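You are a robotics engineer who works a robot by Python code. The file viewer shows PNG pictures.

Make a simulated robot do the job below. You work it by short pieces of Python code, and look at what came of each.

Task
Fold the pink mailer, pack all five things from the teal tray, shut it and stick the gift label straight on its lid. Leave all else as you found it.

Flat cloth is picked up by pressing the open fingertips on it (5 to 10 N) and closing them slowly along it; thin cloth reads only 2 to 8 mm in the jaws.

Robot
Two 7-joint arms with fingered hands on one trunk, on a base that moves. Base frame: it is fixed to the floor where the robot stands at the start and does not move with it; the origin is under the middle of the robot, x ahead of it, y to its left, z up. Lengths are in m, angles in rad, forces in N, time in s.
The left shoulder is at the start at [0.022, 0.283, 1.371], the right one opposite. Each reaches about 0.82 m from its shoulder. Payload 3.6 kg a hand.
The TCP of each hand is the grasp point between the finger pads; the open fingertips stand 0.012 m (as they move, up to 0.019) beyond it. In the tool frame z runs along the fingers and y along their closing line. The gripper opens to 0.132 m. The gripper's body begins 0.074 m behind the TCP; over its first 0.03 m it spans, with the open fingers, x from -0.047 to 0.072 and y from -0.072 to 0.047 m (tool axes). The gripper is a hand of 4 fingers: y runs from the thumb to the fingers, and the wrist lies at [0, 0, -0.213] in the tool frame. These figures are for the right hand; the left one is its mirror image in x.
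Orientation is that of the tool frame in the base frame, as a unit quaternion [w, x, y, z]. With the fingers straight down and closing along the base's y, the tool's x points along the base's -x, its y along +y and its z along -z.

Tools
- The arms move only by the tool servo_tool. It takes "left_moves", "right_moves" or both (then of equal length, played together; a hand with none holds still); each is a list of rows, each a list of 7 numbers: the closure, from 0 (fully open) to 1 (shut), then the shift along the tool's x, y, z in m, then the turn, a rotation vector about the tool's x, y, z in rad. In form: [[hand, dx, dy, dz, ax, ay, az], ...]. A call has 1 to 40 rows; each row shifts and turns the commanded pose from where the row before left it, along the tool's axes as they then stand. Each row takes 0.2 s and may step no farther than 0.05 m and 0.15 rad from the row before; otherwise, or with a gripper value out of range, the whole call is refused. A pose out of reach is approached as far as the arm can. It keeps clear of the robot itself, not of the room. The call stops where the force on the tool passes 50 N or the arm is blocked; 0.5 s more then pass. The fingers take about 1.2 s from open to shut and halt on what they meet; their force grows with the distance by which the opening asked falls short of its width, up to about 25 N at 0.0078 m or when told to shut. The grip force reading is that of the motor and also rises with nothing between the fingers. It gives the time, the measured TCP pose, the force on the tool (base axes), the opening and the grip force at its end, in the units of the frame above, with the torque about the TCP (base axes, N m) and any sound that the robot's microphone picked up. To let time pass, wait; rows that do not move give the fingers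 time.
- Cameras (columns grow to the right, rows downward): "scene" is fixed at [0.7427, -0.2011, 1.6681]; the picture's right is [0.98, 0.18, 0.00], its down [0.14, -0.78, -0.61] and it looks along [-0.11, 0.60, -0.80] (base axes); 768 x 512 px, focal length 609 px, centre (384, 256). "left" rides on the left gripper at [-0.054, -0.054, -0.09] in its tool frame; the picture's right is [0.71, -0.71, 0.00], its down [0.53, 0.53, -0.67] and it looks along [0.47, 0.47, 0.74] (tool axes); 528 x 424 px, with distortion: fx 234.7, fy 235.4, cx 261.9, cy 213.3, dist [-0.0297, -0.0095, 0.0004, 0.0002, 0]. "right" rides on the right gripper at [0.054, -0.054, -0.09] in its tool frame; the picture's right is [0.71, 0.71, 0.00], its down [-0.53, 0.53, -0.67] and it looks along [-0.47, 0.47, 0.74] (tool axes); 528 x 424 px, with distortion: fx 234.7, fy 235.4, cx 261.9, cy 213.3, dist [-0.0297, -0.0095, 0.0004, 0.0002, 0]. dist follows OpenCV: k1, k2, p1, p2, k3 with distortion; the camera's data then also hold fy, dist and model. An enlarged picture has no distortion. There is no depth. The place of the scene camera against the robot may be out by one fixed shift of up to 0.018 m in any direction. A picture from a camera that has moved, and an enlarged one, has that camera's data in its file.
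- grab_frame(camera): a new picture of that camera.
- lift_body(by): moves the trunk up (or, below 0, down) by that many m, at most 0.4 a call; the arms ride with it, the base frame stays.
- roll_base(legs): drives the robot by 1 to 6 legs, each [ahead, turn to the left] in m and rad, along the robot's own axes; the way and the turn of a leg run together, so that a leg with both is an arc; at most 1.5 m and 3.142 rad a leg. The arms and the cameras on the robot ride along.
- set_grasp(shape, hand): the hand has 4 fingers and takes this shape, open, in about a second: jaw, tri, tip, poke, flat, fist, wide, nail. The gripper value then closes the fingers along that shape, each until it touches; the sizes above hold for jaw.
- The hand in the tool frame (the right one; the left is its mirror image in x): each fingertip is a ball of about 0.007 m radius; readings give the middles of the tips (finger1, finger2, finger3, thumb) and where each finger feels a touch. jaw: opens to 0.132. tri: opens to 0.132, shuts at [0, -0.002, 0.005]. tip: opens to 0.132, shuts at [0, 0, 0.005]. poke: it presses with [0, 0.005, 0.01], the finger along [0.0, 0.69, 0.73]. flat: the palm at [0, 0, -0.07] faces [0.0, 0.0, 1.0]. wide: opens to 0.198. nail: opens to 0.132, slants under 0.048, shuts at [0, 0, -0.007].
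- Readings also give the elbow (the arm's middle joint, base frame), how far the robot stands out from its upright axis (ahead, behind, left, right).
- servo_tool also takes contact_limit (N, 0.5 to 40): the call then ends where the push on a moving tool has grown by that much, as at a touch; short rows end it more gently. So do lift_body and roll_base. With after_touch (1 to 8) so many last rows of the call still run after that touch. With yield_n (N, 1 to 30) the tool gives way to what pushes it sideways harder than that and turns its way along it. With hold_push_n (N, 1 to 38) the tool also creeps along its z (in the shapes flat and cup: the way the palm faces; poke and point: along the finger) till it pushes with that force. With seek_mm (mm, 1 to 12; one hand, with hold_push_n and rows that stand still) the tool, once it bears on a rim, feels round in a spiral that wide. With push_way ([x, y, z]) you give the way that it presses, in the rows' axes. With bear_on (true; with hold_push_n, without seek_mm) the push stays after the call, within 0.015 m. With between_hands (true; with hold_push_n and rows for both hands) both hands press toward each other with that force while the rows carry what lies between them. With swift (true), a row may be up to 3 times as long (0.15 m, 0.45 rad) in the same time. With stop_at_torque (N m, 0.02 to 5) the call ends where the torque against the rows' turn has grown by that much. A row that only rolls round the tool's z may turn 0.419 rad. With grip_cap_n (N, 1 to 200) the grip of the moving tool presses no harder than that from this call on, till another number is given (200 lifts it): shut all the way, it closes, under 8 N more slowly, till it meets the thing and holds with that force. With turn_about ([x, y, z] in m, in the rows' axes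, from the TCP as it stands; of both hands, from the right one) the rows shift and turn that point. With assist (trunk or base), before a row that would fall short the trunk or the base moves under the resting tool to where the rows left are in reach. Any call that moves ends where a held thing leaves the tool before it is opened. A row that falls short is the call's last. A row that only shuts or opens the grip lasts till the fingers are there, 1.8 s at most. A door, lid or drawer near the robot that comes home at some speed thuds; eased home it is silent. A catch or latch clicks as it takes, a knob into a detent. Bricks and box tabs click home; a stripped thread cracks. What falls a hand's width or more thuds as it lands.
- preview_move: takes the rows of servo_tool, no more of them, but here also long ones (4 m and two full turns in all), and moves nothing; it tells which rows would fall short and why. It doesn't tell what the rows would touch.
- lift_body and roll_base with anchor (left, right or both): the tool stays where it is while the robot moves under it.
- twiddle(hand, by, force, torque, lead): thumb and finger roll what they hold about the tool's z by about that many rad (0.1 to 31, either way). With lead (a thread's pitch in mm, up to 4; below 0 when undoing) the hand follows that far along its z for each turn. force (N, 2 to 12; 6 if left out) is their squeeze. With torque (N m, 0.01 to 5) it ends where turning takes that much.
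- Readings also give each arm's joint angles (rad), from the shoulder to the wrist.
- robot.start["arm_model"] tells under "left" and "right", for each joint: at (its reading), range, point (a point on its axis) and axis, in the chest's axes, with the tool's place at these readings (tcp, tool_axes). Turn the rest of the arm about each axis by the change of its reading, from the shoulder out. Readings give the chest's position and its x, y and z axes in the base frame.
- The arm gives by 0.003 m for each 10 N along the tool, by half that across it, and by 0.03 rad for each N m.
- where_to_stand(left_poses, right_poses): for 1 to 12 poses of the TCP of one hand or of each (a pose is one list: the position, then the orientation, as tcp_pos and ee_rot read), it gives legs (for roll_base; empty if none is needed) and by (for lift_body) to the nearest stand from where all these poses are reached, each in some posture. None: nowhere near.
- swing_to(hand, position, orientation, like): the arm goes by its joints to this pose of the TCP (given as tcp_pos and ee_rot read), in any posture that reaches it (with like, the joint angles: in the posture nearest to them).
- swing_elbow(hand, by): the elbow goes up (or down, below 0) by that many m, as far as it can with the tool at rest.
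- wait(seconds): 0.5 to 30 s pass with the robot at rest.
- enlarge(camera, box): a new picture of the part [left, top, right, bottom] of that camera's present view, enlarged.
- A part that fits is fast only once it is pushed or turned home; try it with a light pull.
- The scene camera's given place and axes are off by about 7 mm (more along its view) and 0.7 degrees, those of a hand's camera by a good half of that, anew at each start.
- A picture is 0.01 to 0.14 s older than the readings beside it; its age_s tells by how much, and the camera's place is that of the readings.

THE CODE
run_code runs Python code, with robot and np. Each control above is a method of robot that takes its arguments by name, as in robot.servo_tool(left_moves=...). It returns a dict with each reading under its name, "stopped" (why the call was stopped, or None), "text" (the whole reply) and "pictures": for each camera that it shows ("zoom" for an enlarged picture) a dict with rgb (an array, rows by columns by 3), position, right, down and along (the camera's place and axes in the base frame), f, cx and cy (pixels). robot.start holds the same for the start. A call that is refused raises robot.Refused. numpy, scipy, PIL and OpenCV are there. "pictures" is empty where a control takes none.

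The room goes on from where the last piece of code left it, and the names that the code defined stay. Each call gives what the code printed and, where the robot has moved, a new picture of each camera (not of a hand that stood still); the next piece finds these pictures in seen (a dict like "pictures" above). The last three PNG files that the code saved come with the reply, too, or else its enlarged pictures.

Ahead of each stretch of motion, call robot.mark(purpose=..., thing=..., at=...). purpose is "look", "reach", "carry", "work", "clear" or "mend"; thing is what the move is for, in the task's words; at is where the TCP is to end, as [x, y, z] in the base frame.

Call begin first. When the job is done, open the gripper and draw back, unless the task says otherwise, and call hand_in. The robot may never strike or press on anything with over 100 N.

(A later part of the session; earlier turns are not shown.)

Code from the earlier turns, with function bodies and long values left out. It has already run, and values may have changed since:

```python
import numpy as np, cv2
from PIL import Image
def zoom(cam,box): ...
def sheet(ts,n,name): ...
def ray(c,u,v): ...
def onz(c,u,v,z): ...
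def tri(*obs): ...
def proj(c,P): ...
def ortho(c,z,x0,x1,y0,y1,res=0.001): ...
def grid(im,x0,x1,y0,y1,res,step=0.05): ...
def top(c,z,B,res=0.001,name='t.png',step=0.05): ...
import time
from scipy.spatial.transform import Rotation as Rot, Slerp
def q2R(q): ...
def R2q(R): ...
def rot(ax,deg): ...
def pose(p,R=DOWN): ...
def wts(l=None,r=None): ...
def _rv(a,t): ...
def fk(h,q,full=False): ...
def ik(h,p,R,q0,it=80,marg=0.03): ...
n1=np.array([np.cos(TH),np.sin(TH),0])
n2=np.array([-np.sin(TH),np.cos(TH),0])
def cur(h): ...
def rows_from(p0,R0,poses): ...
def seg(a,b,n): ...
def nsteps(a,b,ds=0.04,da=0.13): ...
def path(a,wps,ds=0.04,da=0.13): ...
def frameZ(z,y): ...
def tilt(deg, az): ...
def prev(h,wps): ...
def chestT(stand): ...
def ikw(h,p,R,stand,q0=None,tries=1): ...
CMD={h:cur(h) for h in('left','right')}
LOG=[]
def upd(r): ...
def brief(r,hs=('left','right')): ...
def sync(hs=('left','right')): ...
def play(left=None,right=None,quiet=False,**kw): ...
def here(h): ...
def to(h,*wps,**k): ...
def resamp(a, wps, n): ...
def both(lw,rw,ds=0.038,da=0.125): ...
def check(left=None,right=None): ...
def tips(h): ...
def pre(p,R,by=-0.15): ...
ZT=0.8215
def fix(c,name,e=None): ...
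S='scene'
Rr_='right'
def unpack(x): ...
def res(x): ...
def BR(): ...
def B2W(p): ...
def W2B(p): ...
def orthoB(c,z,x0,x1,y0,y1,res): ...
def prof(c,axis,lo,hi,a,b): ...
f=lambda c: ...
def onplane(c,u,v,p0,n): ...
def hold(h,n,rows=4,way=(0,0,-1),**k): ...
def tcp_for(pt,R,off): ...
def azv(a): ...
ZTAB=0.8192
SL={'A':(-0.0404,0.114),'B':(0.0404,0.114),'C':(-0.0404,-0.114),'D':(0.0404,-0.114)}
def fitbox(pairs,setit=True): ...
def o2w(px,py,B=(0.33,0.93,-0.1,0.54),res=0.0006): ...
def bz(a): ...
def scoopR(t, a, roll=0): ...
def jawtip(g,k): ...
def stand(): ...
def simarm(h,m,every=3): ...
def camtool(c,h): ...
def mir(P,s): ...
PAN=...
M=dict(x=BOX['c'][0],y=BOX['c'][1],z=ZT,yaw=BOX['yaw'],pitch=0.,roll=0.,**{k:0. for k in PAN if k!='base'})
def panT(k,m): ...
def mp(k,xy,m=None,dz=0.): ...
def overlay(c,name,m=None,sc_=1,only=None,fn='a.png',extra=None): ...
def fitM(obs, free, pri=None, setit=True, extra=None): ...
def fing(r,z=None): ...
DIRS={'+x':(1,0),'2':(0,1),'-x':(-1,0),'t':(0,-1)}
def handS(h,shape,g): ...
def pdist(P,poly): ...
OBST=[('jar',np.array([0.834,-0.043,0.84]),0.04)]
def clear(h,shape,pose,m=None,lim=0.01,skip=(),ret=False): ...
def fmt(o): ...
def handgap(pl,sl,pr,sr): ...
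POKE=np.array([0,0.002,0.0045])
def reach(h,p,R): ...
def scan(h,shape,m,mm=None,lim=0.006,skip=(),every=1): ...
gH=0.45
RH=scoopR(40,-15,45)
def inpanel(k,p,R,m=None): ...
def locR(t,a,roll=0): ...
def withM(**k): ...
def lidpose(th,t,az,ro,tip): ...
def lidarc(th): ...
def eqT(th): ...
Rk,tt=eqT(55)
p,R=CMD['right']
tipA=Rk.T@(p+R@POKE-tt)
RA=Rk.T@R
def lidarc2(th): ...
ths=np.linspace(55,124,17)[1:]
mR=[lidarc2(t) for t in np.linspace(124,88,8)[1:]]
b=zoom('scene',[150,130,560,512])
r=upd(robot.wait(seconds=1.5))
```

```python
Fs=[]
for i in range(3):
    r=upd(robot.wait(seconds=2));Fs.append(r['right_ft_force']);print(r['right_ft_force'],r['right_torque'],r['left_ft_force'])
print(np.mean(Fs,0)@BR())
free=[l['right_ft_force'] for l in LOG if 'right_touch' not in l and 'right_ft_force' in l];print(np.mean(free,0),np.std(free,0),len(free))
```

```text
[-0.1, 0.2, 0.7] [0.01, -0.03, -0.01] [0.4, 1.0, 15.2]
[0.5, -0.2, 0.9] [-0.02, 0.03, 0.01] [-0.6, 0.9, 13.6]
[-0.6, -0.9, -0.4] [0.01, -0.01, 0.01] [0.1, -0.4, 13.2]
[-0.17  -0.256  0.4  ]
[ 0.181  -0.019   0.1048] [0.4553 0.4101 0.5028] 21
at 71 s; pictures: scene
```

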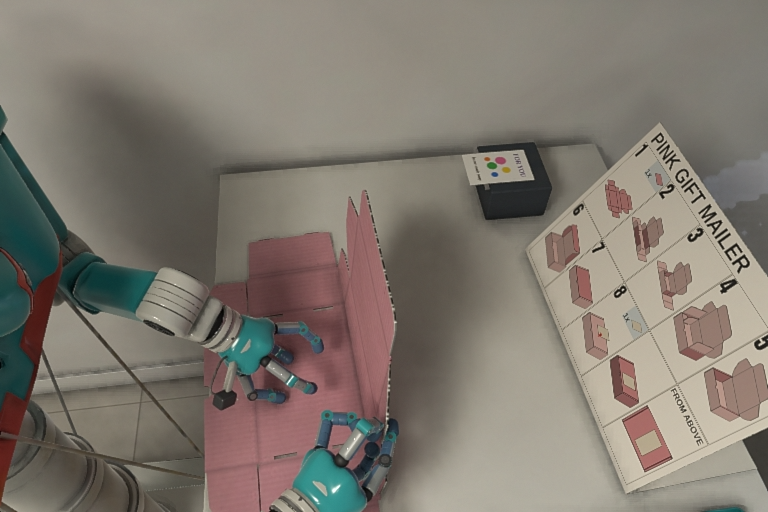

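```python
for bk in(120,123,126):
    print(bk,fmt(clear('left','jaw',here('left'),withM(back=bk,lid=5,flR=15),0.012,skip=['t_d','+x_d','t_m','+x_m'])))
ths=np.linspace(88,132,10)[1:];mR=[lidarc2(t) for t in ths]
print(handgap(here('left'),'jaw',mR[-1],'poke'),fmt(clear('right','poke',mR[-1],withM(back=123,lid=5,flR=15),0.015)))
mB=[lidarc2(t) for t in np.linspace(132,84,9)[1:]]
simarm('right',mR,8)
if check(right=mR+mB):
    robot.mark(purpose='work',thing='pink mailer back wall',at=[float(x) for x in mR[-1][0]])
    r=play(right=mR)
    b0=zoom('scene',[150,130,560,512])
    r=play(right=mB)
    b=zoom('scene',[150,130,560,512])
```

```text
120 2_m/lid:6 2_d/lid:8 2_p/lid:9 2_d/back:12
123 2_m/lid:0 2_p/lid:3 2_d/lid:3 wrist/tuck:4 2_d/back:8
126 wrist/tuck:-11 2_m/lid:-6 2_p/lid:-4 2_d/lid:-1 body/lid:4 2_d/back:5 body/tuck:10 wrist/lid:10 -x_m/lid:10 -x_p/lid:11
(np.float64(0.058), 'cam', '2_m') wrist/table:-10 t_d/flR:-5 t_m/flR:-4 +x_d/flR:2 -x_d/flR:6 -x_m/flR:10 +x_m/flR:12
0 [ 0.28  0.56 -0.68  1.88  0.06 -0.22 -1.14] e0.0000 elbow u0.314 v-0.474 z0.967
8 [-0.19  0.17 -0.42  1.72 -0.47  0.57 -1.69] e0.0000 elbow u0.167 v-0.370 z0.914
PREVIEW: every row is in reach
t 73.9 stopped: None
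left p [0.5572, 0.1782, 0.8545] F [-0.5, 0.6, 13.4] T [-0.03, 0.21, 0.1] gap 0.0721 ff 0.0 q [0.028, -0.07, -0.641, 1.995, -0.332, -1.395, 1.178] elbow [0.1651 0.2516 0.9104] v=0.194
right p [0.598, 0.0315, 0.9484] F [1.0, -0.6, 0.6] T [-0.01, 0.0, 0.05] gap 0.0 ff 0.2 q [-0.169, 0.199, -0.442, 1.752, -0.419, 0.536, -1.731] elbow [ 0.271  -0.315   0.9113] v=-0.380
  > left_touch: [-, [-0.004, 0.0639, -0.0378], [0.0445, -0.0038, 0.013], [0.0035, -0.046, 0.0119]]
  > right_touch: [-, -, -, [-0.002, -0.0094, -0.0147]]
  > right joints allow a turn about the tool's z of: [5.934, -1.745]
t 76.1 stopped: None
left p [0.5572, 0.1782, 0.8544] F [0.6, -0.4, 14.1] T [-0.12, 0.23, 0.03] gap 0.0722 ff 0.0 q [0.028, -0.068, -0.639, 1.997, -0.325, -1.395, 1.175] elbow [0.1651 0.2516 0.9104] v=0.194
right p [0.716, 0.0742, 0.9658] F [0.1, 0.0, 0.7] T [0.0, 0.0, 0.0] gap 0.0 ff 0.1 q [0.393, 0.595, -0.71, 1.827, 0.225, -0.257, -1.021] elbow [ 0.4671 -0.3584  0.9826] v=-0.478
  > left_touch: [-, -, [0.0452, -0.0033, 0.0135], [0.0034, -0.0455, 0.012]]
  > right_touch: [-, -, -, [-0.001, -0.008, -0.0127]]
  > right joints allow a turn about the tool's z of: [3.142, -4.363]
at 76 s; pictures: scene, right, 171_zoom.png, 173_zoom.png
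```

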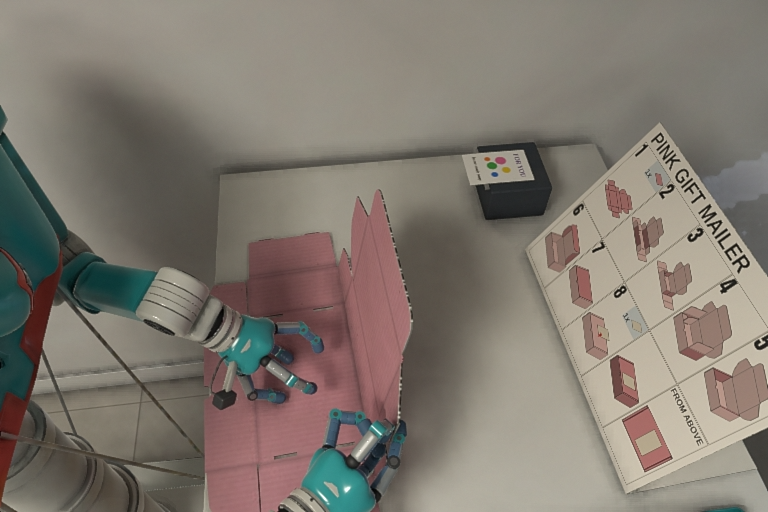

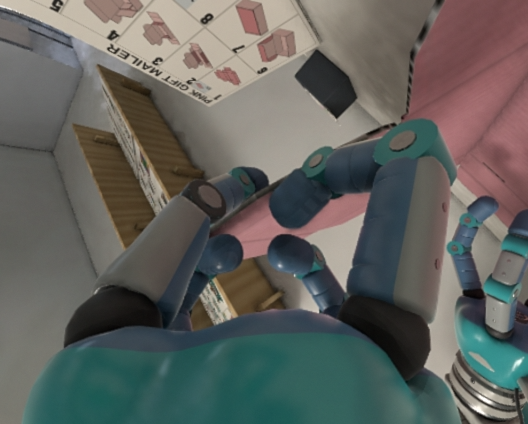

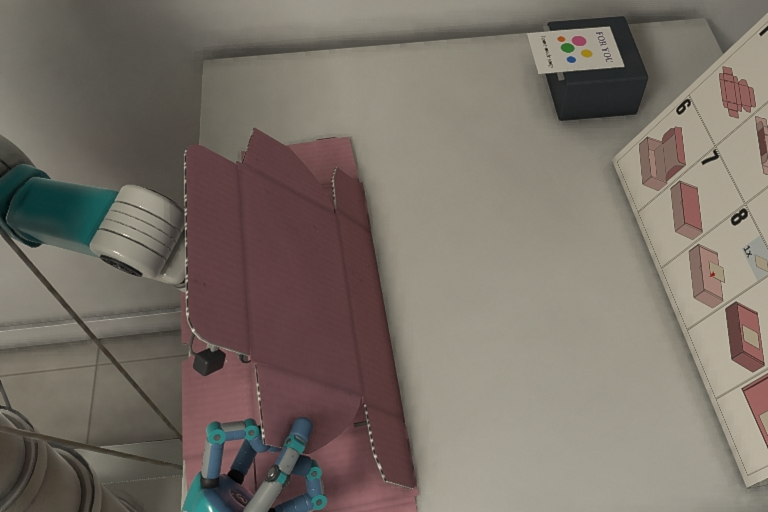

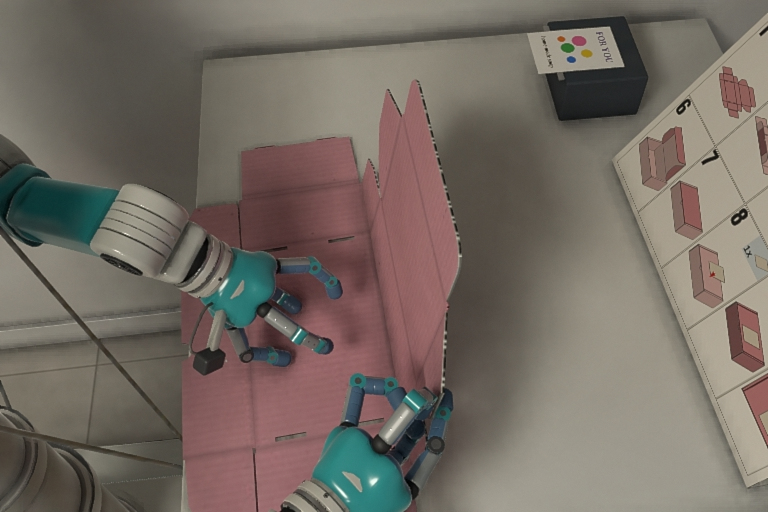

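```python
for th in (72,60):
    t0=84 if th==72 else 72
    mB=[lidarc2(t) for t in np.linspace(t0,th,4)[1:]]
    robot.mark(purpose='clear',thing='pink mailer back wall',at=[float(x) for x in mB[-1][0]])
    r=play(right=mB)
    if 'right_touch' not in r: break
b=zoom('scene',[150,130,560,512]);print(th)
```

```text
t 77.4 stopped: None
left p [0.5571, 0.1782, 0.8544] F [-0.6, 0.2, 13.2] T [-0.06, 0.24, 0.06] gap 0.0722 ff 0.1 q [0.028, -0.07, -0.639, 1.995, -0.328, -1.396, 1.175] elbow [0.1651 0.2516 0.9104] v=0.194
right p [0.7405, 0.0836, 0.954] F [0.5, 0.4, -0.3] T [0.0, 0.0, 0.01] gap 0.0 ff 0.1 q [0.503, 0.607, -0.757, 1.717, 0.433, -0.271, -0.88] elbow [ 0.4921 -0.3482  0.9984] v=-0.475
  > left_touch: [-, -, [0.0443, -0.0033, 0.0122], [0.004, -0.0459, 0.012]]
  > right_touch: [-, -, -, [-0.0004, -0.0079, -0.014]]
  > right joints allow a turn about the tool's z of: [3.142, -4.712]
t 78.3 stopped: None
left p [0.5571, 0.1781, 0.8545] F [0.1, 0.1, 13.4] T [-0.07, 0.23, 0.07] gap 0.0721 ff 0.1 q [0.028, -0.07, -0.641, 1.995, -0.33, -1.396, 1.176] elbow [0.1651 0.2516 0.9104] v=0.194
right p [0.7635, 0.0921, 0.9369] F [-0.5, 0.2, -0.2] T [-0.02, 0.02, -0.02] gap 0.0 ff 0.0 q [0.59, 0.597, -0.803, 1.593, 0.628, -0.283, -0.761] elbow [ 0.5128 -0.3348  1.0122] v=-0.468
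  > left_touch: [-, -, [0.0447, -0.0031, 0.0125], [0.0034, -0.0463, 0.012]]
  > right joints allow a turn about the tool's z of: [2.967, -5.061]
60
at 78 s; pictures: scene, right, 177_zoom.png
```

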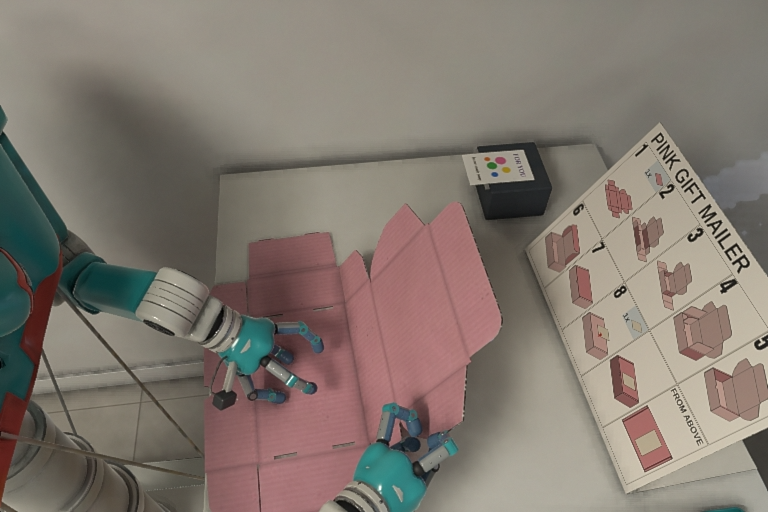

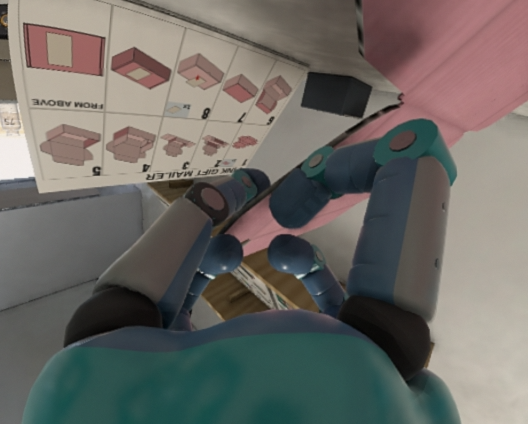

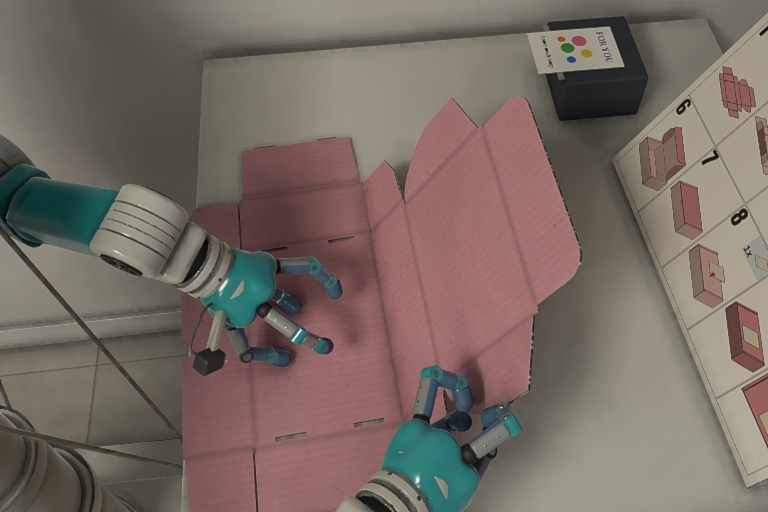

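```python
M.update(back=57,lid=0,flR=10)
a=zoom('right',[150,60,400,290])
fitM([(b,S,454,99,'flL',(.27,.1735)),(b,S,386,161,'beL',(.131,.189)),(b,S,538,310,'lid',(.298,-.109)),(b,S,342,239,'base',SL['B']),(b,S,291,437,'base',SL['C']),(b,S,369,422,'base',SL['D']),(b,S,349,137,'iL',(.07,.2707)),(b,S,242,152,'iL',(-.07,.2707)),(b,S,530,392,'flR',(.27,-.1735)),(b,S,405,201,'lid',(.1529,.109)),(b,S,481,128,'lid',(.298,.109)),(seen['right'],Rr_,403,100,'lid',(.1529,-.109)),(seen['right'],Rr_,362,54,'beR',(.131,-.189))],['x','y','yaw','back','lid','flR'])
overlay(b,S);overlay(a,Rr_,sc_=2,fn='b.png')
print(fmt(clear('right','poke',here('right'),None,0.01)))
```

```text
{'x': 0.5644, 'y': 0.1854, 'yaw': 20.9, 'back': 56.4, 'lid': -0.5, 'flR': 7.1} res mm [ -0.3  -1.9  -0.9  -0.8   0.   -0.1  -0.5   0.8  -0.3  -0.1  -0.1   1.    0.3   0.7   0.3   0.3   0.2  -0.9   1.4   2.3   1.1  -2.9  -0.5   9.3
   1.1 -19.4]
t_d/flR:-2 -x_d/flR:1 t_m/flR:2 +x_d/flR:4 -x_m/flR:7
at 78 s; pictures: a.png, b.png
```

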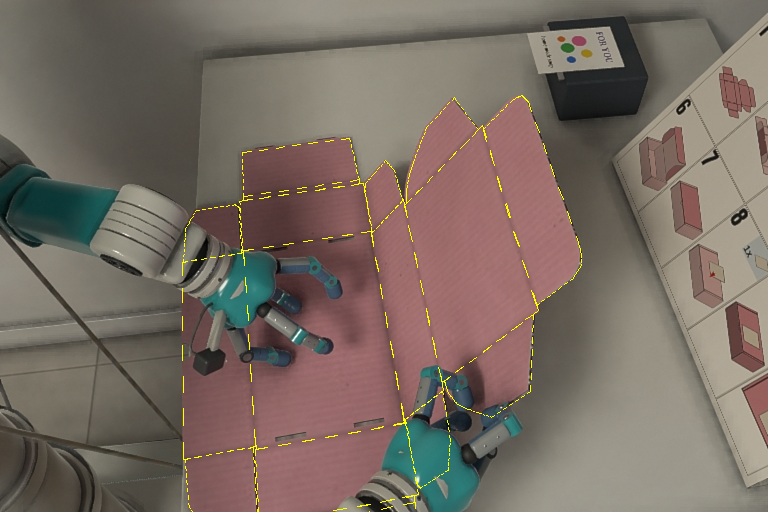

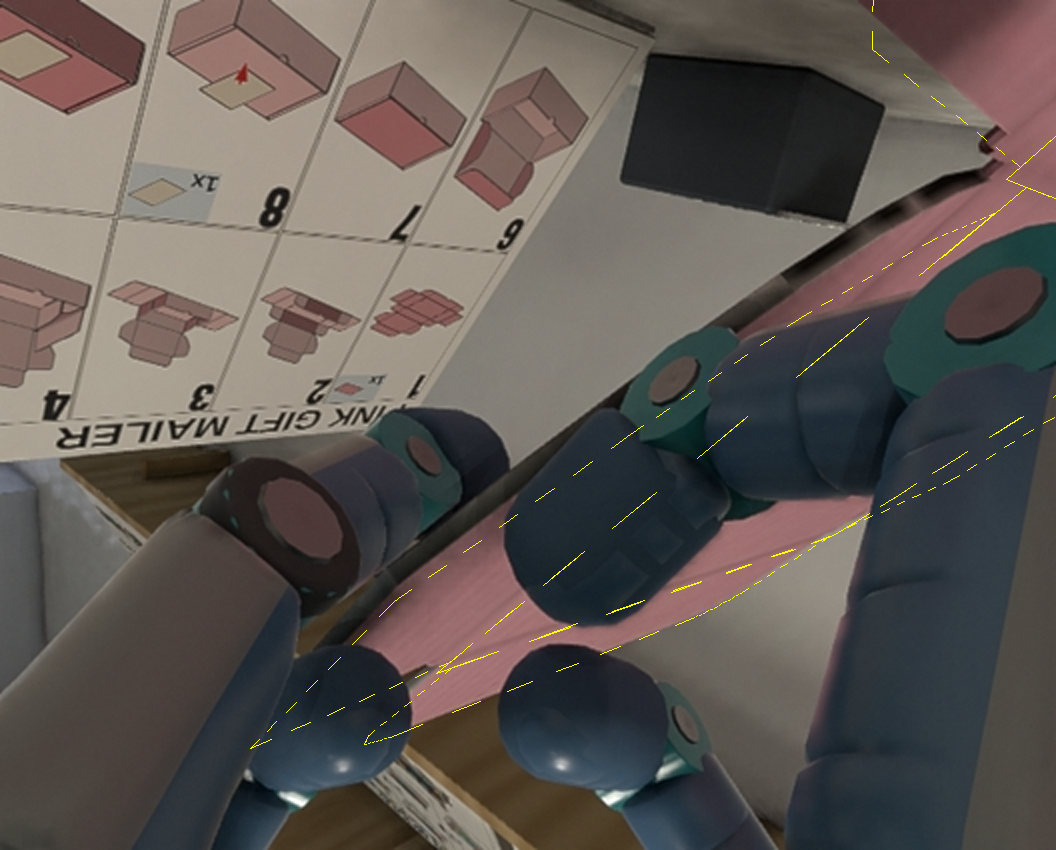

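```python
def scene_d(W,m,keys=None):
    out={}
    for k in (keys or PAN):
        R,t=panT(k,m);Q=(W-t)@R;poly=np.array(PAN[k][3]);lo=poly.min(0)-0.07;hi=poly.max(0)+0.07
        near=(np.abs(Q[:,2])<0.07)&(Q[:,0]>lo[0])&(Q[:,0]<hi[0])&(Q[:,1]>lo[1])&(Q[:,1]<hi[1])
        d=np.full(len(W),0.1)
        if near.any(): d[near]=pdist(Q[near],poly)
        out[k]=d
    out['table']=np.hypot(np.maximum(0.452-W@n1,0),np.maximum(W[:,2]-ZTAB,0));out['wall']=0.46-W@n2
    for k,c,rad in OBST: out[k]=np.linalg.norm(W-c,axis=1)-rad
    return out
def shoulder(h):
    c,Rc=chestT(stand());return c+Rc@np.array([0.025,0.28 if h=='left' else -0.28,0.005])
def ocost(h,shape,g,off,tip,Rs,ms,target,other=None,marg=0.008,tnames=('t_d',)):
    C,Rr,N=handS(h,shape,g);N=np.array(N);n=len(Rs)
    P=tip-Rs@off;W=(P[:,None]+np.einsum('nij,kj->nki',Rs,C)).reshape(-1,3);rr=np.tile(Rr,n);ist=np.tile(np.isin(N,tnames),n);ism=np.tile(np.isin(N,[t[:-1]+'m' for t in tnames]),n)
    cost=np.zeros(len(W))
    for m in ms:
        for k,d in scene_d(W,m).items():
            mg=np.full(len(W),marg)
            if k in target: mg[ist]=-0.001 if m is ms[0] else -1;mg[ism]=0.001 if m is ms[0] else -1
            elif k=='table': mg[ist]=0.001;mg[ism]=0.002
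            else: mg[ist]=0.003
            cost=np.maximum(cost,np.maximum(mg-(d-rr),0)**2*1e6)
    if other is not None:
        D,R2,_=handS(other[0],other[1],other[2][2]);D=other[2][0]+D@other[2][1].T
        dd=np.full(len(W),1.)
        for c_,r_ in zip(D,R2): dd=np.minimum(dd,np.linalg.norm(W-c_,axis=1)-r_)
        cost+=np.maximum(0.015-(dd-rr),0)**2*1e6
    cost=cost.reshape(n,-1);cost=cost.max(1)+0.15*cost.sum(1)
    wr=P-0.213*Rs[:,:,2];sh=shoulder(h);d=np.linalg.norm(wr-sh,axis=1)
    cost+=(np.maximum(d-0.565,0)*400)**2+(np.maximum(0.3-d,0)*400)**2
    c,Rc=chestT(stand());lw=(wr-c)@Rc;cost+=(np.maximum(0.19-np.hypot(lw[:,0],lw[:,1]*0.9),0)*300)**2
    cost+=(np.maximum(0.915-wr[:,2],0)*200)**2
    # the hand should not point back at the shoulder
    fa=(wr-sh)/d[:,None];fa[:,2]+=0.55;fa/=np.linalg.norm(fa,axis=1)[:,None];ang=np.degrees(np.arccos(np.clip((fa*Rs[:,:,2]).sum(1),-1,1)))
    cost+=(np.maximum(ang-105,0)/3)**2
    return cost
def plan(h,frames,R0=None,shape='poke',g=0,off=None,other=None,tl=range(15,90,10),az=range(-180,180,15),ro=range(-60,61,20),w=0.02,marg=0.008,tnames=('t_d',),maxd=32):
    off=POKE if off is None else off
    cand=[(t,a,r) for t in tl for a in az for r in ro];Rs=np.array([scoopR(*c) for c in cand]);Q=Rot.from_matrix(Rs).as_quat()
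    D=np.degrees(2*np.arccos(np.clip(np.abs(Q@Q.T),0,1)));T=w*D**2+np.where(D>maxd,1e3,0)
    cs=[ocost(h,shape,g,off,f[0],Rs,f[1],f[2],other,marg,tnames) for f in frames]
    acc=cs[0].copy()
    if R0 is not None: acc+=0.15*w*np.degrees(2*np.arccos(np.clip(np.abs(Q@Rot.from_matrix(R0).as_quat()),0,1)))**2
    bp=[]
    for c in cs[1:]:
        X=acc[:,None]+T;bp.append(X.argmin(0));acc=X.min(0)+c
    i=int(acc.argmin());idx=[i]
    for b in bp[::-1]: i=int(b[i]);idx.append(i)
    idx=idx[::-1]
    print('plan:',[(cand[i],round(float(c[i]),1)) for i,c in zip(idx,cs)])
    Rk=[Rs[i] for i in idx]
    for it in range(3):
        for j in range(len(Rk)):
            rng=np.random.default_rng(j+it);RR=Rot.from_rotvec(np.r_[[[0,0,0]],rng.normal(size=(80,3))*np.radians(5-it*1.3)]).as_matrix()@Rk[j]
            c=ocost(h,shape,g,off,frames[j][0],RR,frames[j][1],frames[j][2],other,marg,tnames)
            for jj in(j-1,j+1):
                if 0<=jj<len(Rk): c+=w*np.degrees(Rot.from_matrix(RR@Rk[jj].T).magnitude())**2
            Rk[j]=RR[c.argmin()]
    return [(f[0]-R@off,R,g) for f,R in zip(frames,Rk)]
def descR(R):
    Rb=BR().T@R;z=Rb[:,2];t=np.degrees(np.arccos(-z[2]));a=np.degrees(np.arctan2(z[1],z[0]));y=(tilt(t,a).T@Rb)[:,1]
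    return tuple(int(round(x)) for x in(t,a,(np.degrees(np.arctan2(y[1],y[0]))-a+180)%360-180))
def report(h,shape,poses,frames,lim=0.005):
    for i,(ps,f) in enumerate(zip(poses,frames)): print(i,descR(ps[1]),W2B(ps[0]),fmt(clear(h,shape,ps,f[1][0],lim)))
def earframes(k,wall,w0,rho,eps,dw=13,arm=0.054):
    sx=1 if k[0]=='b' else -1;sy=1 if k[2]=='L' else -1;fr=[]
    for e in eps:
        wa=w0+dw*np.cos(np.radians(max(e,0)))*min(max(e,0)/20,1)
        m=withM(**{wall:wa,k:max(e,0)});tip=mp(k,(sx*(0.0765+rho),sy*(0.117+arm)),withM(**{wall:wa,k:e}),-0.011)
        fr.append((tip,[m,withM(**{wall:wa+8,k:max(e-8,0)})],(k,)))
    return fr
t0=time.time()
fr=earframes('beR','back',56,0.04,[-6,15,35,55,75,95,115,135])
KE=plan('right',fr,CMD['right'][1],other=('left','jaw',here('left')),az=range(0,181,15));report('right','poke',KE,fr);print(time.time()-t0)
```

```text
plan: [((55, 75, -20), 116.6), ((55, 90, -20), 23.8), ((65, 90, 0), 9.9), ((65, 90, 0), 0.4), ((65, 90, 0), 0.0), ((65, 75, 0), 0.0), ((65, 60, 0), 0.0), ((65, 60, 0), 0.0)]
0 (56, 74, -27) [ 0.1105 -0.1739  0.025 ] t_m/beR:-5 t_d/beR:-2 2_d/beR:0
1 (66, 86, -19) [ 0.0891 -0.1768  0.0379] t_d/beR:0 t_m/beR:4 +x_d/beR:5
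2 (71, 90, -5) [ 0.072  -0.1724  0.045 ] t_d/beR:1
3 (70, 91, -5) [ 0.0603 -0.1619  0.0524] t_d/beR:1
4 (67, 83, -3) [ 0.0537 -0.1465  0.0594] t_d/beR:1
5 (65, 75, -2) [ 0.0534 -0.128   0.0643] t_d/beR:1
6 (64, 70, 0) [ 0.0589 -0.1088  0.0651] t_d/beR:0
7 (63, 64, 3) [ 0.0683 -0.0911  0.0609] t_d/beR:0
8.123894214630127
at 78 s; pictures: none, as the robot has not moved
```

```python
fr=earframes('beR','back',56,0.038,[-3,15,35,55,75,95,115,135,150],arm=0.058)
KE=plan('right',fr,CMD['right'][1],other=('left','jaw',here('left')),az=range(15,136,15),ro=range(-120,121,20));report('right','poke',KE,fr)
print(descR(CMD['right'][1]))
```

```text
plan: [((45, 60, 60), 66.9), ((55, 75, 60), 7.9), ((55, 75, 80), 7.2), ((65, 75, 80), 1.9), ((65, 75, 80), 0.0), ((55, 75, 80), 0.0), ((55, 75, 80), 0.0), ((55, 75, 80), 0.0), ((55, 75, 80), 0.0)]
0 (44, 68, 63) [ 0.1096 -0.1785  0.0263] -x_d/beR:2 t_d/beR:4
1 (52, 72, 63) [ 0.0887 -0.1803  0.0384] t_d/beR:1
2 (59, 66, 76) [ 0.0694 -0.1754  0.0464] t_d/beR:1
3 (66, 72, 80) [ 0.0572 -0.1639  0.054 ] t_d/beR:1
4 (61, 73, 80) [ 0.0508 -0.1472  0.0616] t_d/beR:1
5 (59, 73, 81) [ 0.051  -0.1273  0.067 ] t_d/beR:1
6 (57, 73, 82) [ 0.0572 -0.1068  0.0679] t_d/beR:0
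7 (58, 73, 81) [ 0.0676 -0.0882  0.0632] t_d/beR:0
8 (57, 73, 81) [ 0.0771 -0.0766  0.0563] t_d/beR:0
(75, 39, 55)
at 78 s; pictures: none, as the robot has not moved
```

```python
p,R=CMD['right'];by=azv(bz(90));bx=azv(bz(0));UP=np.array([0,0,1.])
pre_=(KE[0][0]-0.028*by+0.004*UP,KE[0][1],0)
m=to('right',(p-0.032*by-0.002*bx,R,0),ds=0.012)
m+=path(m[-1],[pre_],ds=0.025,da=0.1)
def worst(h,shape,m,mm=None,skip=()):
    o={}
    for i,ps in enumerate(m):
        for k,d in clear(h,shape,ps,mm[i] if isinstance(mm,list) else mm,0.006,skip).items(): o[k]=min(o.get(k,1),d)
    print('CLEAR',h,fmt(o));return min(o.values()) if o else 1
wv=worst('right','poke',m[2:])
if check(right=m) and wv>0:
    robot.mark(purpose='reach',thing='pink mailer ear',at=[float(x) for x in KE[0][0]])
    r=play(right=m)
    b=zoom('scene',[150,130,560,512]);overlay(b,S);a=robot.grab_frame(camera='right')['pictures']['right'];overlay(a,Rr_,sc_=2,fn='b.png')
```

```text
CLEAR right t_d/beR:6
PREVIEW: every row is in reach
t 81.0 stopped: None
left p [0.5571, 0.1761, 0.8541] F [0.7, -1.0, 14.2] T [-0.06, 0.25, 0.11] gap 0.0722 ff 0.1 q [0.026, -0.07, -0.641, 1.99, -0.332, -1.391, 1.178] elbow [0.1649 0.2543 0.9125] v=0.196
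right p [0.7414, 0.0325, 0.8525] F [-0.5, 0.5, 0.2] T [-0.04, 0.02, -0.01] gap 0.0 ff 0.0 q [1.576, 0.607, -2.395, 1.316, 0.791, 0.436, -0.222] elbow [ 0.6177 -0.2337  1.2391] v=-0.401
  > left_touch: [-, -, [0.0438, -0.0042, 0.0131], [0.0048, -0.0457, 0.0122]]
  > right joints allow a turn about the tool's z of: [3.316, -4.014]
at 81 s; pictures: scene, right, a.png, b.png
```

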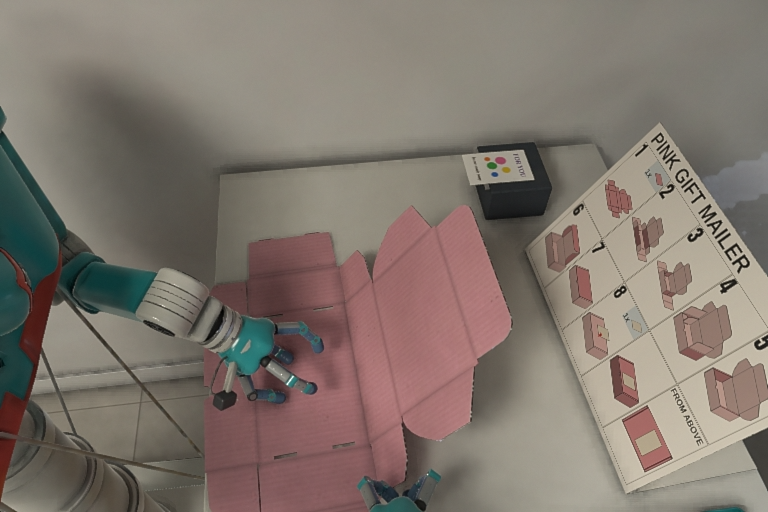

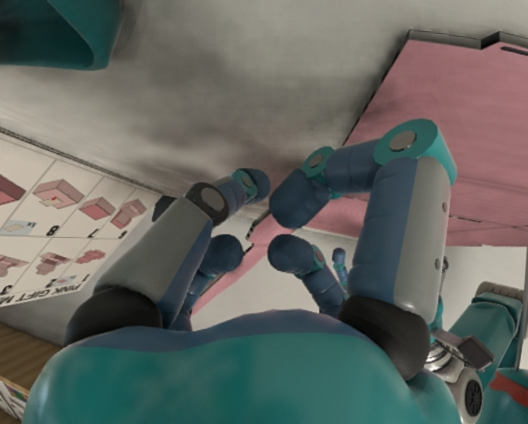

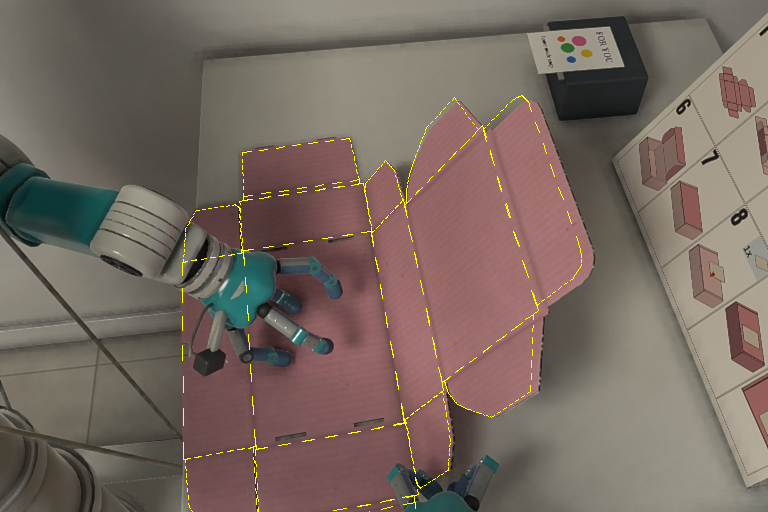

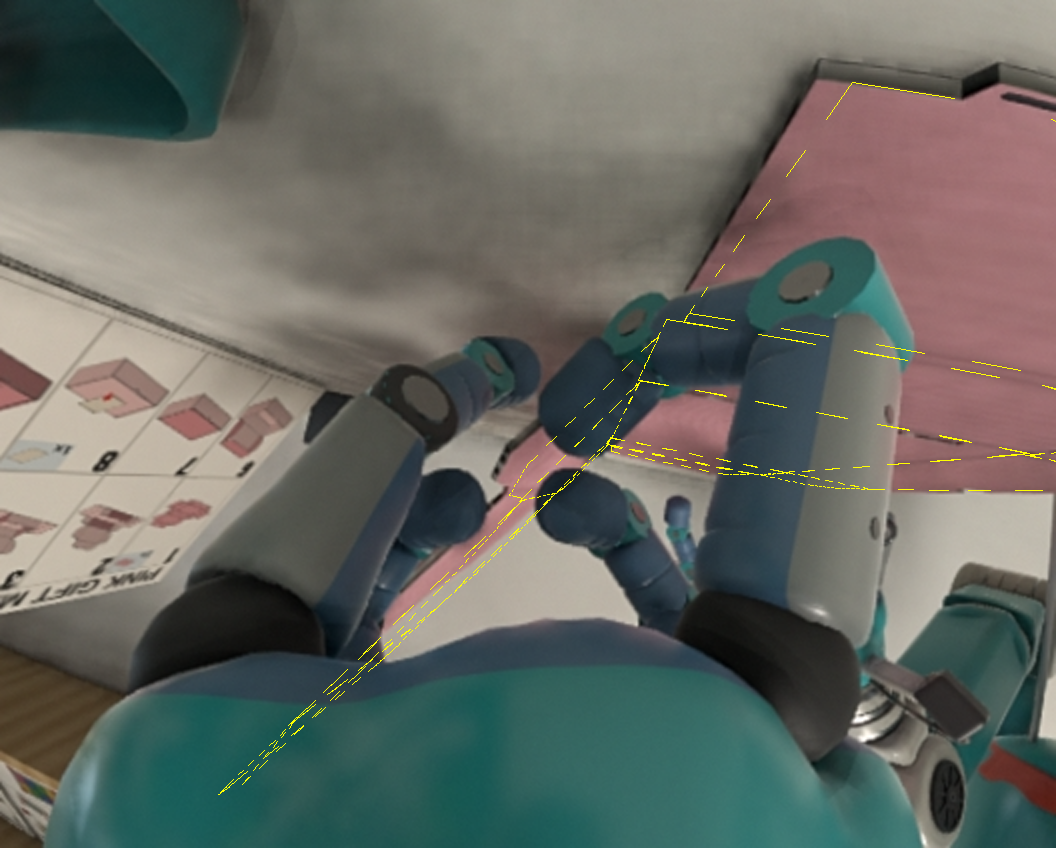

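```python
M['back']=53
def dense(keys,ds=0.012,da=0.1): return path(keys[0],keys[1:],ds,da)
def shiftkeys(K,fr_new): return [(f[0]-k[1]@POKE,k[1],0) for k,f in zip(K,fr_new)]
fr=earframes('beR','back',53,0.04,[-4,15,35,55,75,95,115,135,150],arm=0.057)
KE=shiftkeys(KE,fr);report('right','poke',KE,fr)
m=to('right',KE[0],ds=0.012)+dense(KE)
if check(right=m):
    robot.mark(purpose='work',thing='pink mailer ear',at=[float(x) for x in KE[-1][0]])
    r=play(right=m+[m[-1]])
    b=zoom('scene',[230,330,500,512]);a=robot.grab_frame(camera='left')['pictures']['left']
    Image.fromarray(b['rgb']).save('a.png');Image.fromarray(a['rgb']).save('b.png')
```

```text
0 (44, 68, 63) [ 0.1128 -0.1773  0.0255] -x_d/beR:2 +x_d/beR:5 t_d/beR:5
1 (52, 72, 63) [ 0.0918 -0.1794  0.0394] t_d/beR:1
2 (59, 66, 76) [ 0.0731 -0.1745  0.0483] t_d/beR:1
3 (66, 72, 80) [ 0.0617 -0.1633  0.0563] t_d/beR:1
4 (61, 73, 80) [ 0.0559 -0.1469  0.0641] t_d/beR:1
5 (59, 73, 81) [ 0.0565 -0.1274  0.0692] t_d/beR:1
6 (57, 73, 82) [ 0.0627 -0.1072  0.0697] t_d/beR:0
7 (58, 73, 81) [ 0.0728 -0.0889  0.0645] t_d/beR:0
8 (57, 73, 81) [ 0.0817 -0.0775  0.0572] t_d/beR:0
PREVIEW: every row is in reach
t 85.8 stopped: None
left p [0.5571, 0.1761, 0.8543] F [0.3, -0.1, 12.8] T [-0.1, 0.27, 0.06] gap 0.0729 ff 0.0 q [0.03, -0.07, -0.641, 1.997, -0.328, -1.398, 1.175] elbow [0.1653 0.2534 0.9098] v=0.195
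right p [0.6678, 0.1424, 0.8798] F [0.0, 0.4, -0.2] T [-0.05, -0.01, 0.01] gap 0.0 ff 0.0 q [1.386, 0.604, -1.953, 1.428, 0.641, 0.246, -0.613] elbow [ 0.6162 -0.2421  1.1895] v=-0.409
  > left_touch: [-, -, [0.0442, -0.0039, 0.0122], [0.0035, -0.046, 0.0119]]
  > right_touch: [-, -, -, [0.0038, 0.0013, 0.0128]]
  > right joints allow a turn about the tool's z of: [4.014, -3.84]
at 86 s; pictures: scene, right, a.png, b.png
```

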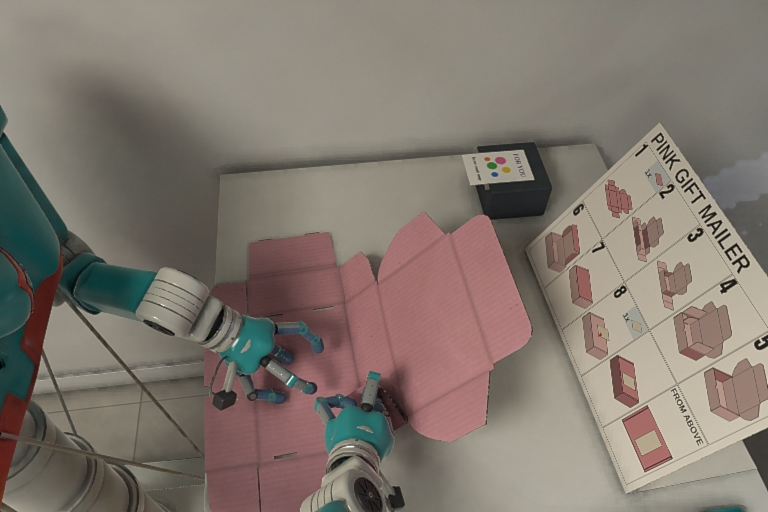

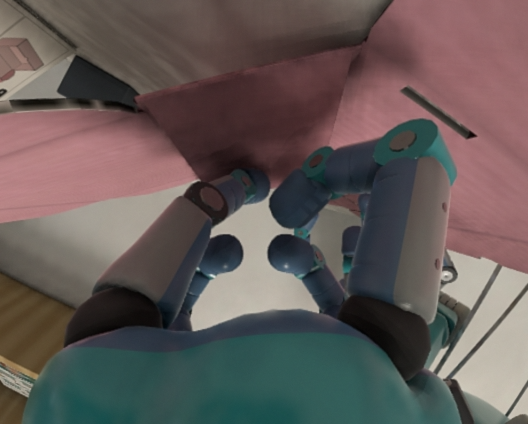

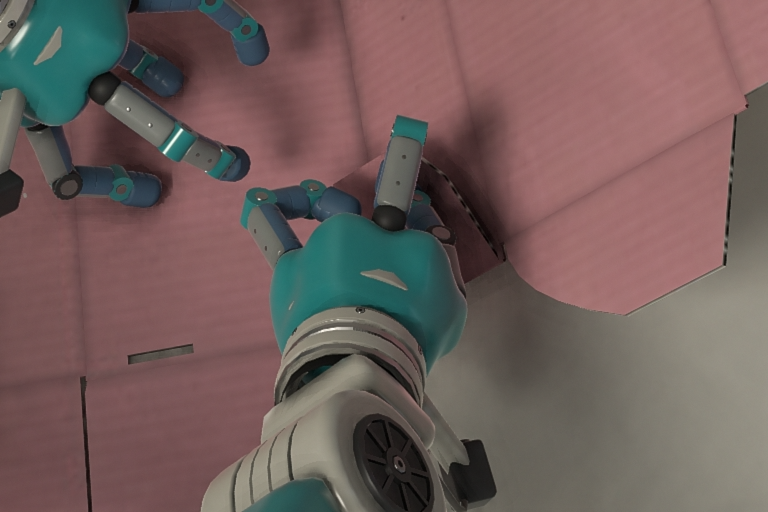

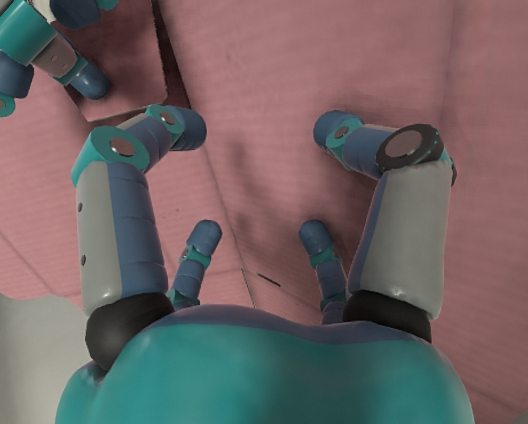

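```python
p,R=CMD['right']
R2=scoopR(52,68,40)
m=to('right',(KE[6][0],KE[6][1],0),(KE[4][0]-0.01*bx,scoopR(58,72,70),0),(B2W([0.0,-0.215,0.075]),R2,0),ds=0.025)
if check(right=m):
    robot.mark(purpose='clear',thing='pink mailer ear',at=[float(x) for x in m[-1][0]])
    r=play(right=m)
    b=zoom('scene',[230,180,560,512]);a=robot.grab_frame(camera='right')['pictures']['right'];c=robot.grab_frame(camera='left')['pictures']['left']
    M.update(beR=70,back=50);overlay(b,S);overlay(a,Rr_,sc_=2,fn='b.png',only=['beR','back'])
```

```text
PREVIEW: every row is in reach
t 88.1 stopped: None
left p [0.557, 0.176, 0.8544] F [-1.1, -0.1, 14.3] T [-0.11, 0.25, -0.05] gap 0.0728 ff 0.1 q [0.026, -0.068, -0.641, 1.991, -0.326, -1.389, 1.176] elbow [0.1634 0.2584 0.9128] v=0.201
right p [0.6393, -0.0155, 0.8967] F [0.1, 0.7, -0.4] T [-0.02, -0.03, 0.0] gap 0.0 ff 0.1 q [1.379, 1.068, -2.026, 1.906, 0.929, 0.122, -0.347] elbow [ 0.5909 -0.3805  1.2379] v=-0.534
  > left_touch: [-, -, [0.0447, -0.0037, 0.0132], [0.0039, -0.0461, 0.0112]]
  > right joints allow a turn about the tool's z of: [3.665, -4.712]
at 88 s; pictures: scene, right, a.png, b.png
```

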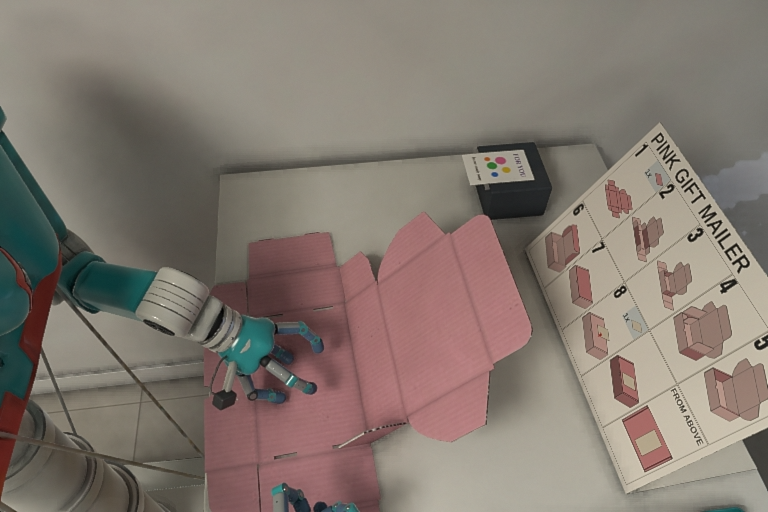

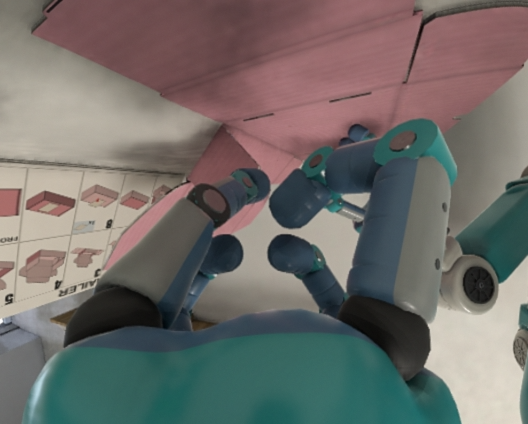

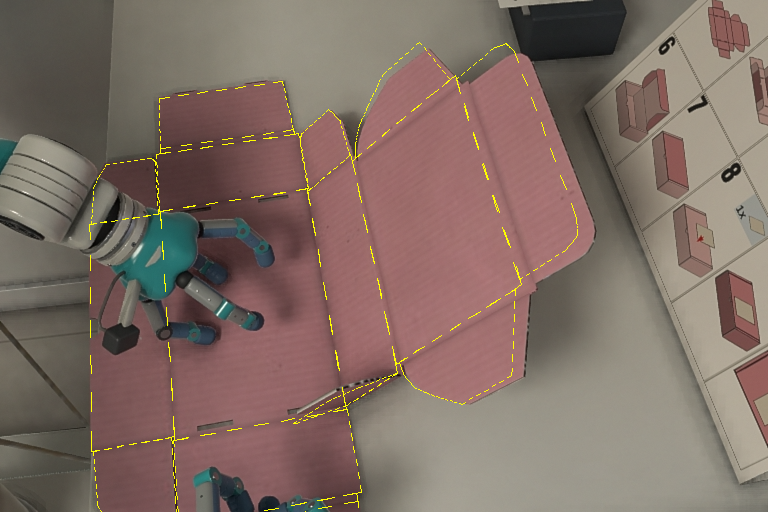

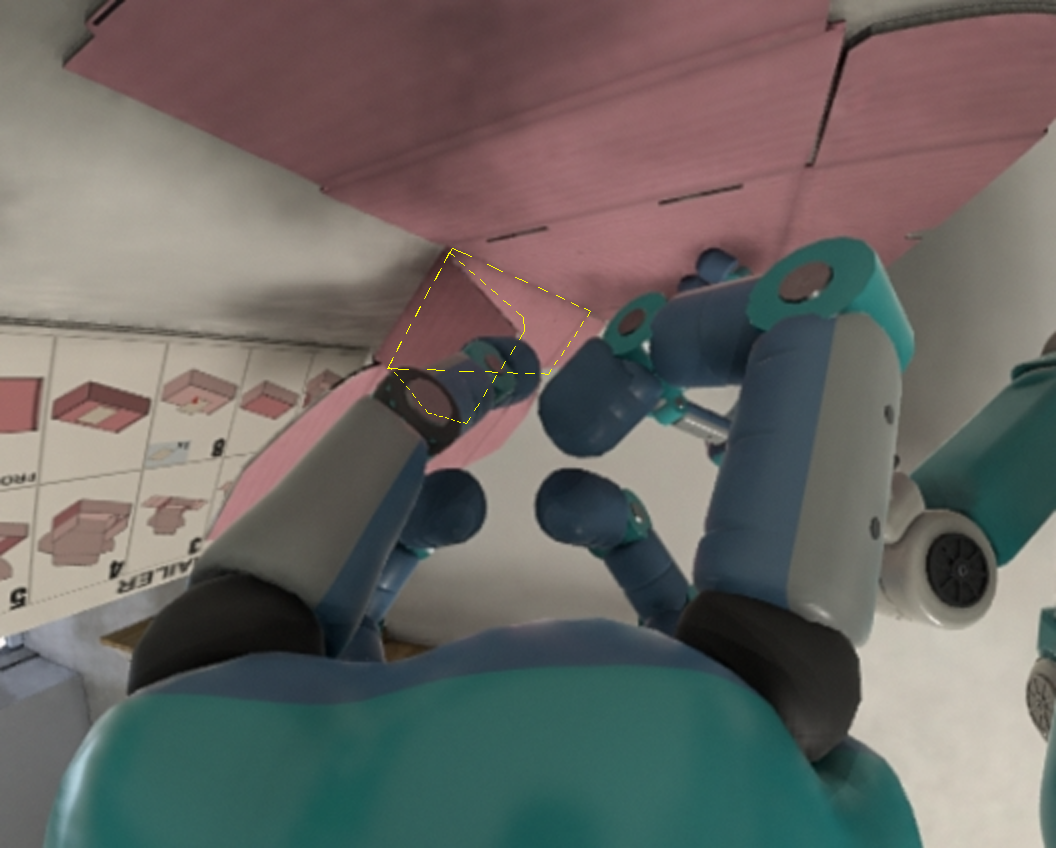

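```python
M.update(back=45)
fitM([(b,S,428,47,'flL',(.27,.1735)),(b,S,535,290,'lid',(.298,-.109)),(b,S,273,198,'base',SL['B']),(b,S,214,426,'base',SL['C']),(b,S,283,80,'iL',(.07,.2707)),(b,S,160,99,'iL',(-.07,.2707)),(b,S,525,376,'flR',(.27,-.1735)),(b,S,463,83,'lid',(.298,.109)),(b,S,403,373,'lid',(.1529,-.109)),(b,S,333,112,'beL',(.131,.189)),(b,S,297,415,'beR',(.083,-.189)),(b,S,337,391,'beR',(.131,-.189)),(a,Rr_,350,97,'base',SL['C']),(a,Rr_,259,117,'base',SL['D']),(a,Rr_,32,33,'iR',(.07,-.2707))],['x','y','yaw','back','lid','flR','beR'])
def com(m):
    tot=0;c=np.zeros(3)
    for k in PAN:
        P=np.array(PAN[k][3]);x,y=P.T;x1,y1=np.roll(x,-1),np.roll(y,-1);cr=x*y1-x1*y;A=cr.sum()/2;cc=np.array([((x+x1)*cr).sum(),((y+y1)*cr).sum()])/(6*A)
        tot+=abs(A);c+=abs(A)*mp(k,cc,m)
    return W2B(c/tot),tot
print(com(M),com(withM(front=60)),com(withM(front=60,feR=70)))
print('front edge u',[mp('front',(-.1485,y))@n1 for y in(-.11,0,.11)],'tuck',mp('tuck',(.364,0))@n1,mp('tuck',(.364,0))[2])
```

```text
{'x': 0.565, 'y': 0.1846, 'yaw': 20.9, 'back': 44.3, 'lid': 2.3, 'flR': 6.0, 'beR': 74.6} res mm [ 0.9  0.  -1.2 -0.7  0.9  1.4  1.2  0.6 -0.5  2.  -0.6 -0.5 -0.5  2.2  2.6 -2.2  1.9 -8.  -0.6 -1.   0.1 -0.7 -0.2  0.8  1.5  0.1  0.4  0.1 -0.1
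 -0.5]
(array([0.0588, 0.0006, 0.042 ]), np.float64(0.19341919000000005)) (array([0.0612, 0.0006, 0.0461]), np.float64(0.19341919000000005)) (array([0.0619, 0.0011, 0.0465]), np.float64(0.19341919000000005))
front edge u [np.float64(0.45418974259945083), np.float64(0.4460812663040022), np.float64(0.43797279000855355)] tuck 0.8693750213013997 1.028504637383286
at 88 s; pictures: none, as the robot has not moved
```

```python
def tipped(phi,m=None):
    m=dict(M if m is None else m);piv=np.array([0.0775,0,-0.0025]);Rz=rot('z',m['yaw'])
    c=np.array([m['x'],m['y'],ZT])+Rz@(piv-rot('y',phi)@piv);m.update(x=c[0],y=c[1],z=c[2],pitch=phi);return m
def touchpose(h,shape,g,R,p0,m,k,dirn):
    # slide along dirn until the hand just touches panel k
    C,Rr,N=handS(h,shape,g);Rk,t=panT(k,m);p=np.array(p0,float)
    for i in range(30):
        d=(pdist((p+C@R.T-t)@Rk,PAN[k][3])-Rr).min()
        p=p+dirn*d*0.8
    return p
nl=panT('lid',M)[0][:,2]
p0=mp('lid',(0.205,0.02),None,0.06)
pt0=touchpose('left','jaw',gH,RH,p0,M,'lid',-nl);pt1=touchpose('left','jaw',gH,RH,p0,tipped(8),'lid',-nl)
print(W2B(pt0),W2B(pt1),fmt(clear('left','jaw',(pt1,RH,gH),tipped(8),0.02)))
gV=0.78;RV=scoopR(15,-80,135)
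lowV=sorted([jawtip(gV,k) for k in DIRS],key=lambda t:(RV@t)[2])[:2];lowV=np.mean(lowV,0)
pv=tcp_for(B2W([0.004,0.02,0.009]),RV,lowV);print('hold',W2B(pv),fmt(clear('left','jaw',(pv,RV,gV),withM(front=122),0.02)))
def wallframes(k,ths,rho,y):
    fr=[]
    for th in ths:
        m=withM(**{k:th});fr.append((mp(k,(-0.0765-rho,y),m,-0.011),[m,withM(**{k:max(th-8,0)})],(k,)))
    return fr
frF=wallframes('front',[20,35,50,65,80,95,110,122],0.056,-0.05)
KF=plan('right',frF,scoopR(40,40,0),other=('left','jaw',(pv,RV,gV)),az=range(0,106,15),ro=range(-60,61,20));report('right','poke',KF,frF)
```

```text
[0.151  0.02   0.1063] [0.166  0.02   0.0922] +x_d/lid:0 2_d/lid:3 t_d/lid:11 -x_d/lid:13 t_d/back:17
hold [0.0063 0.0068 0.0178] +x_p/front:-1 +x_d/base:1 2_d/base:1 +x_d/table:3 2_d/table:3 +x_m/front:6 t_m/front:8 t_p/front:8 -x_d/base:9 t_d/base:9 -x_d/table:12 t_d/table:12 +x_m/base:18 2_m/base:18
plan: [((35, 45, 20), 10.0), ((35, 30, 40), 9.6), ((35, 30, 60), 10.9), ((35, 30, 60), 10.8), ((35, 30, 60), 1.4), ((35, 30, 60), 0.0), ((35, 30, 60), 0.0), ((35, 30, 60), 0.0)]
0 (40, 38, 30) [-0.1356 -0.0534  0.0111] t_m/front:-0 t_d/front:1 t_d/table:3
1 (34, 46, 26) [-0.1308 -0.0535  0.0258] t_m/front:0 t_d/front:1
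2 (32, 44, 40) [-0.1227 -0.0535  0.0388] t_m/front:-0 t_d/front:1
3 (37, 25, 68) [-0.1123 -0.0531  0.0493] t_d/front:0 t_m/front:3
4 (37, 28, 64) [-0.0992 -0.0532  0.0563] t_d/front:0
5 (37, 28, 63) [-0.0847 -0.0532  0.0598] t_d/front:0
6 (37, 28, 62) [-0.0699 -0.0532  0.0594] t_d/front:0
7 (36, 29, 62) [-0.0583 -0.0532  0.0564] t_d/front:0
at 88 s; pictures: none, as the robot has not moved
```

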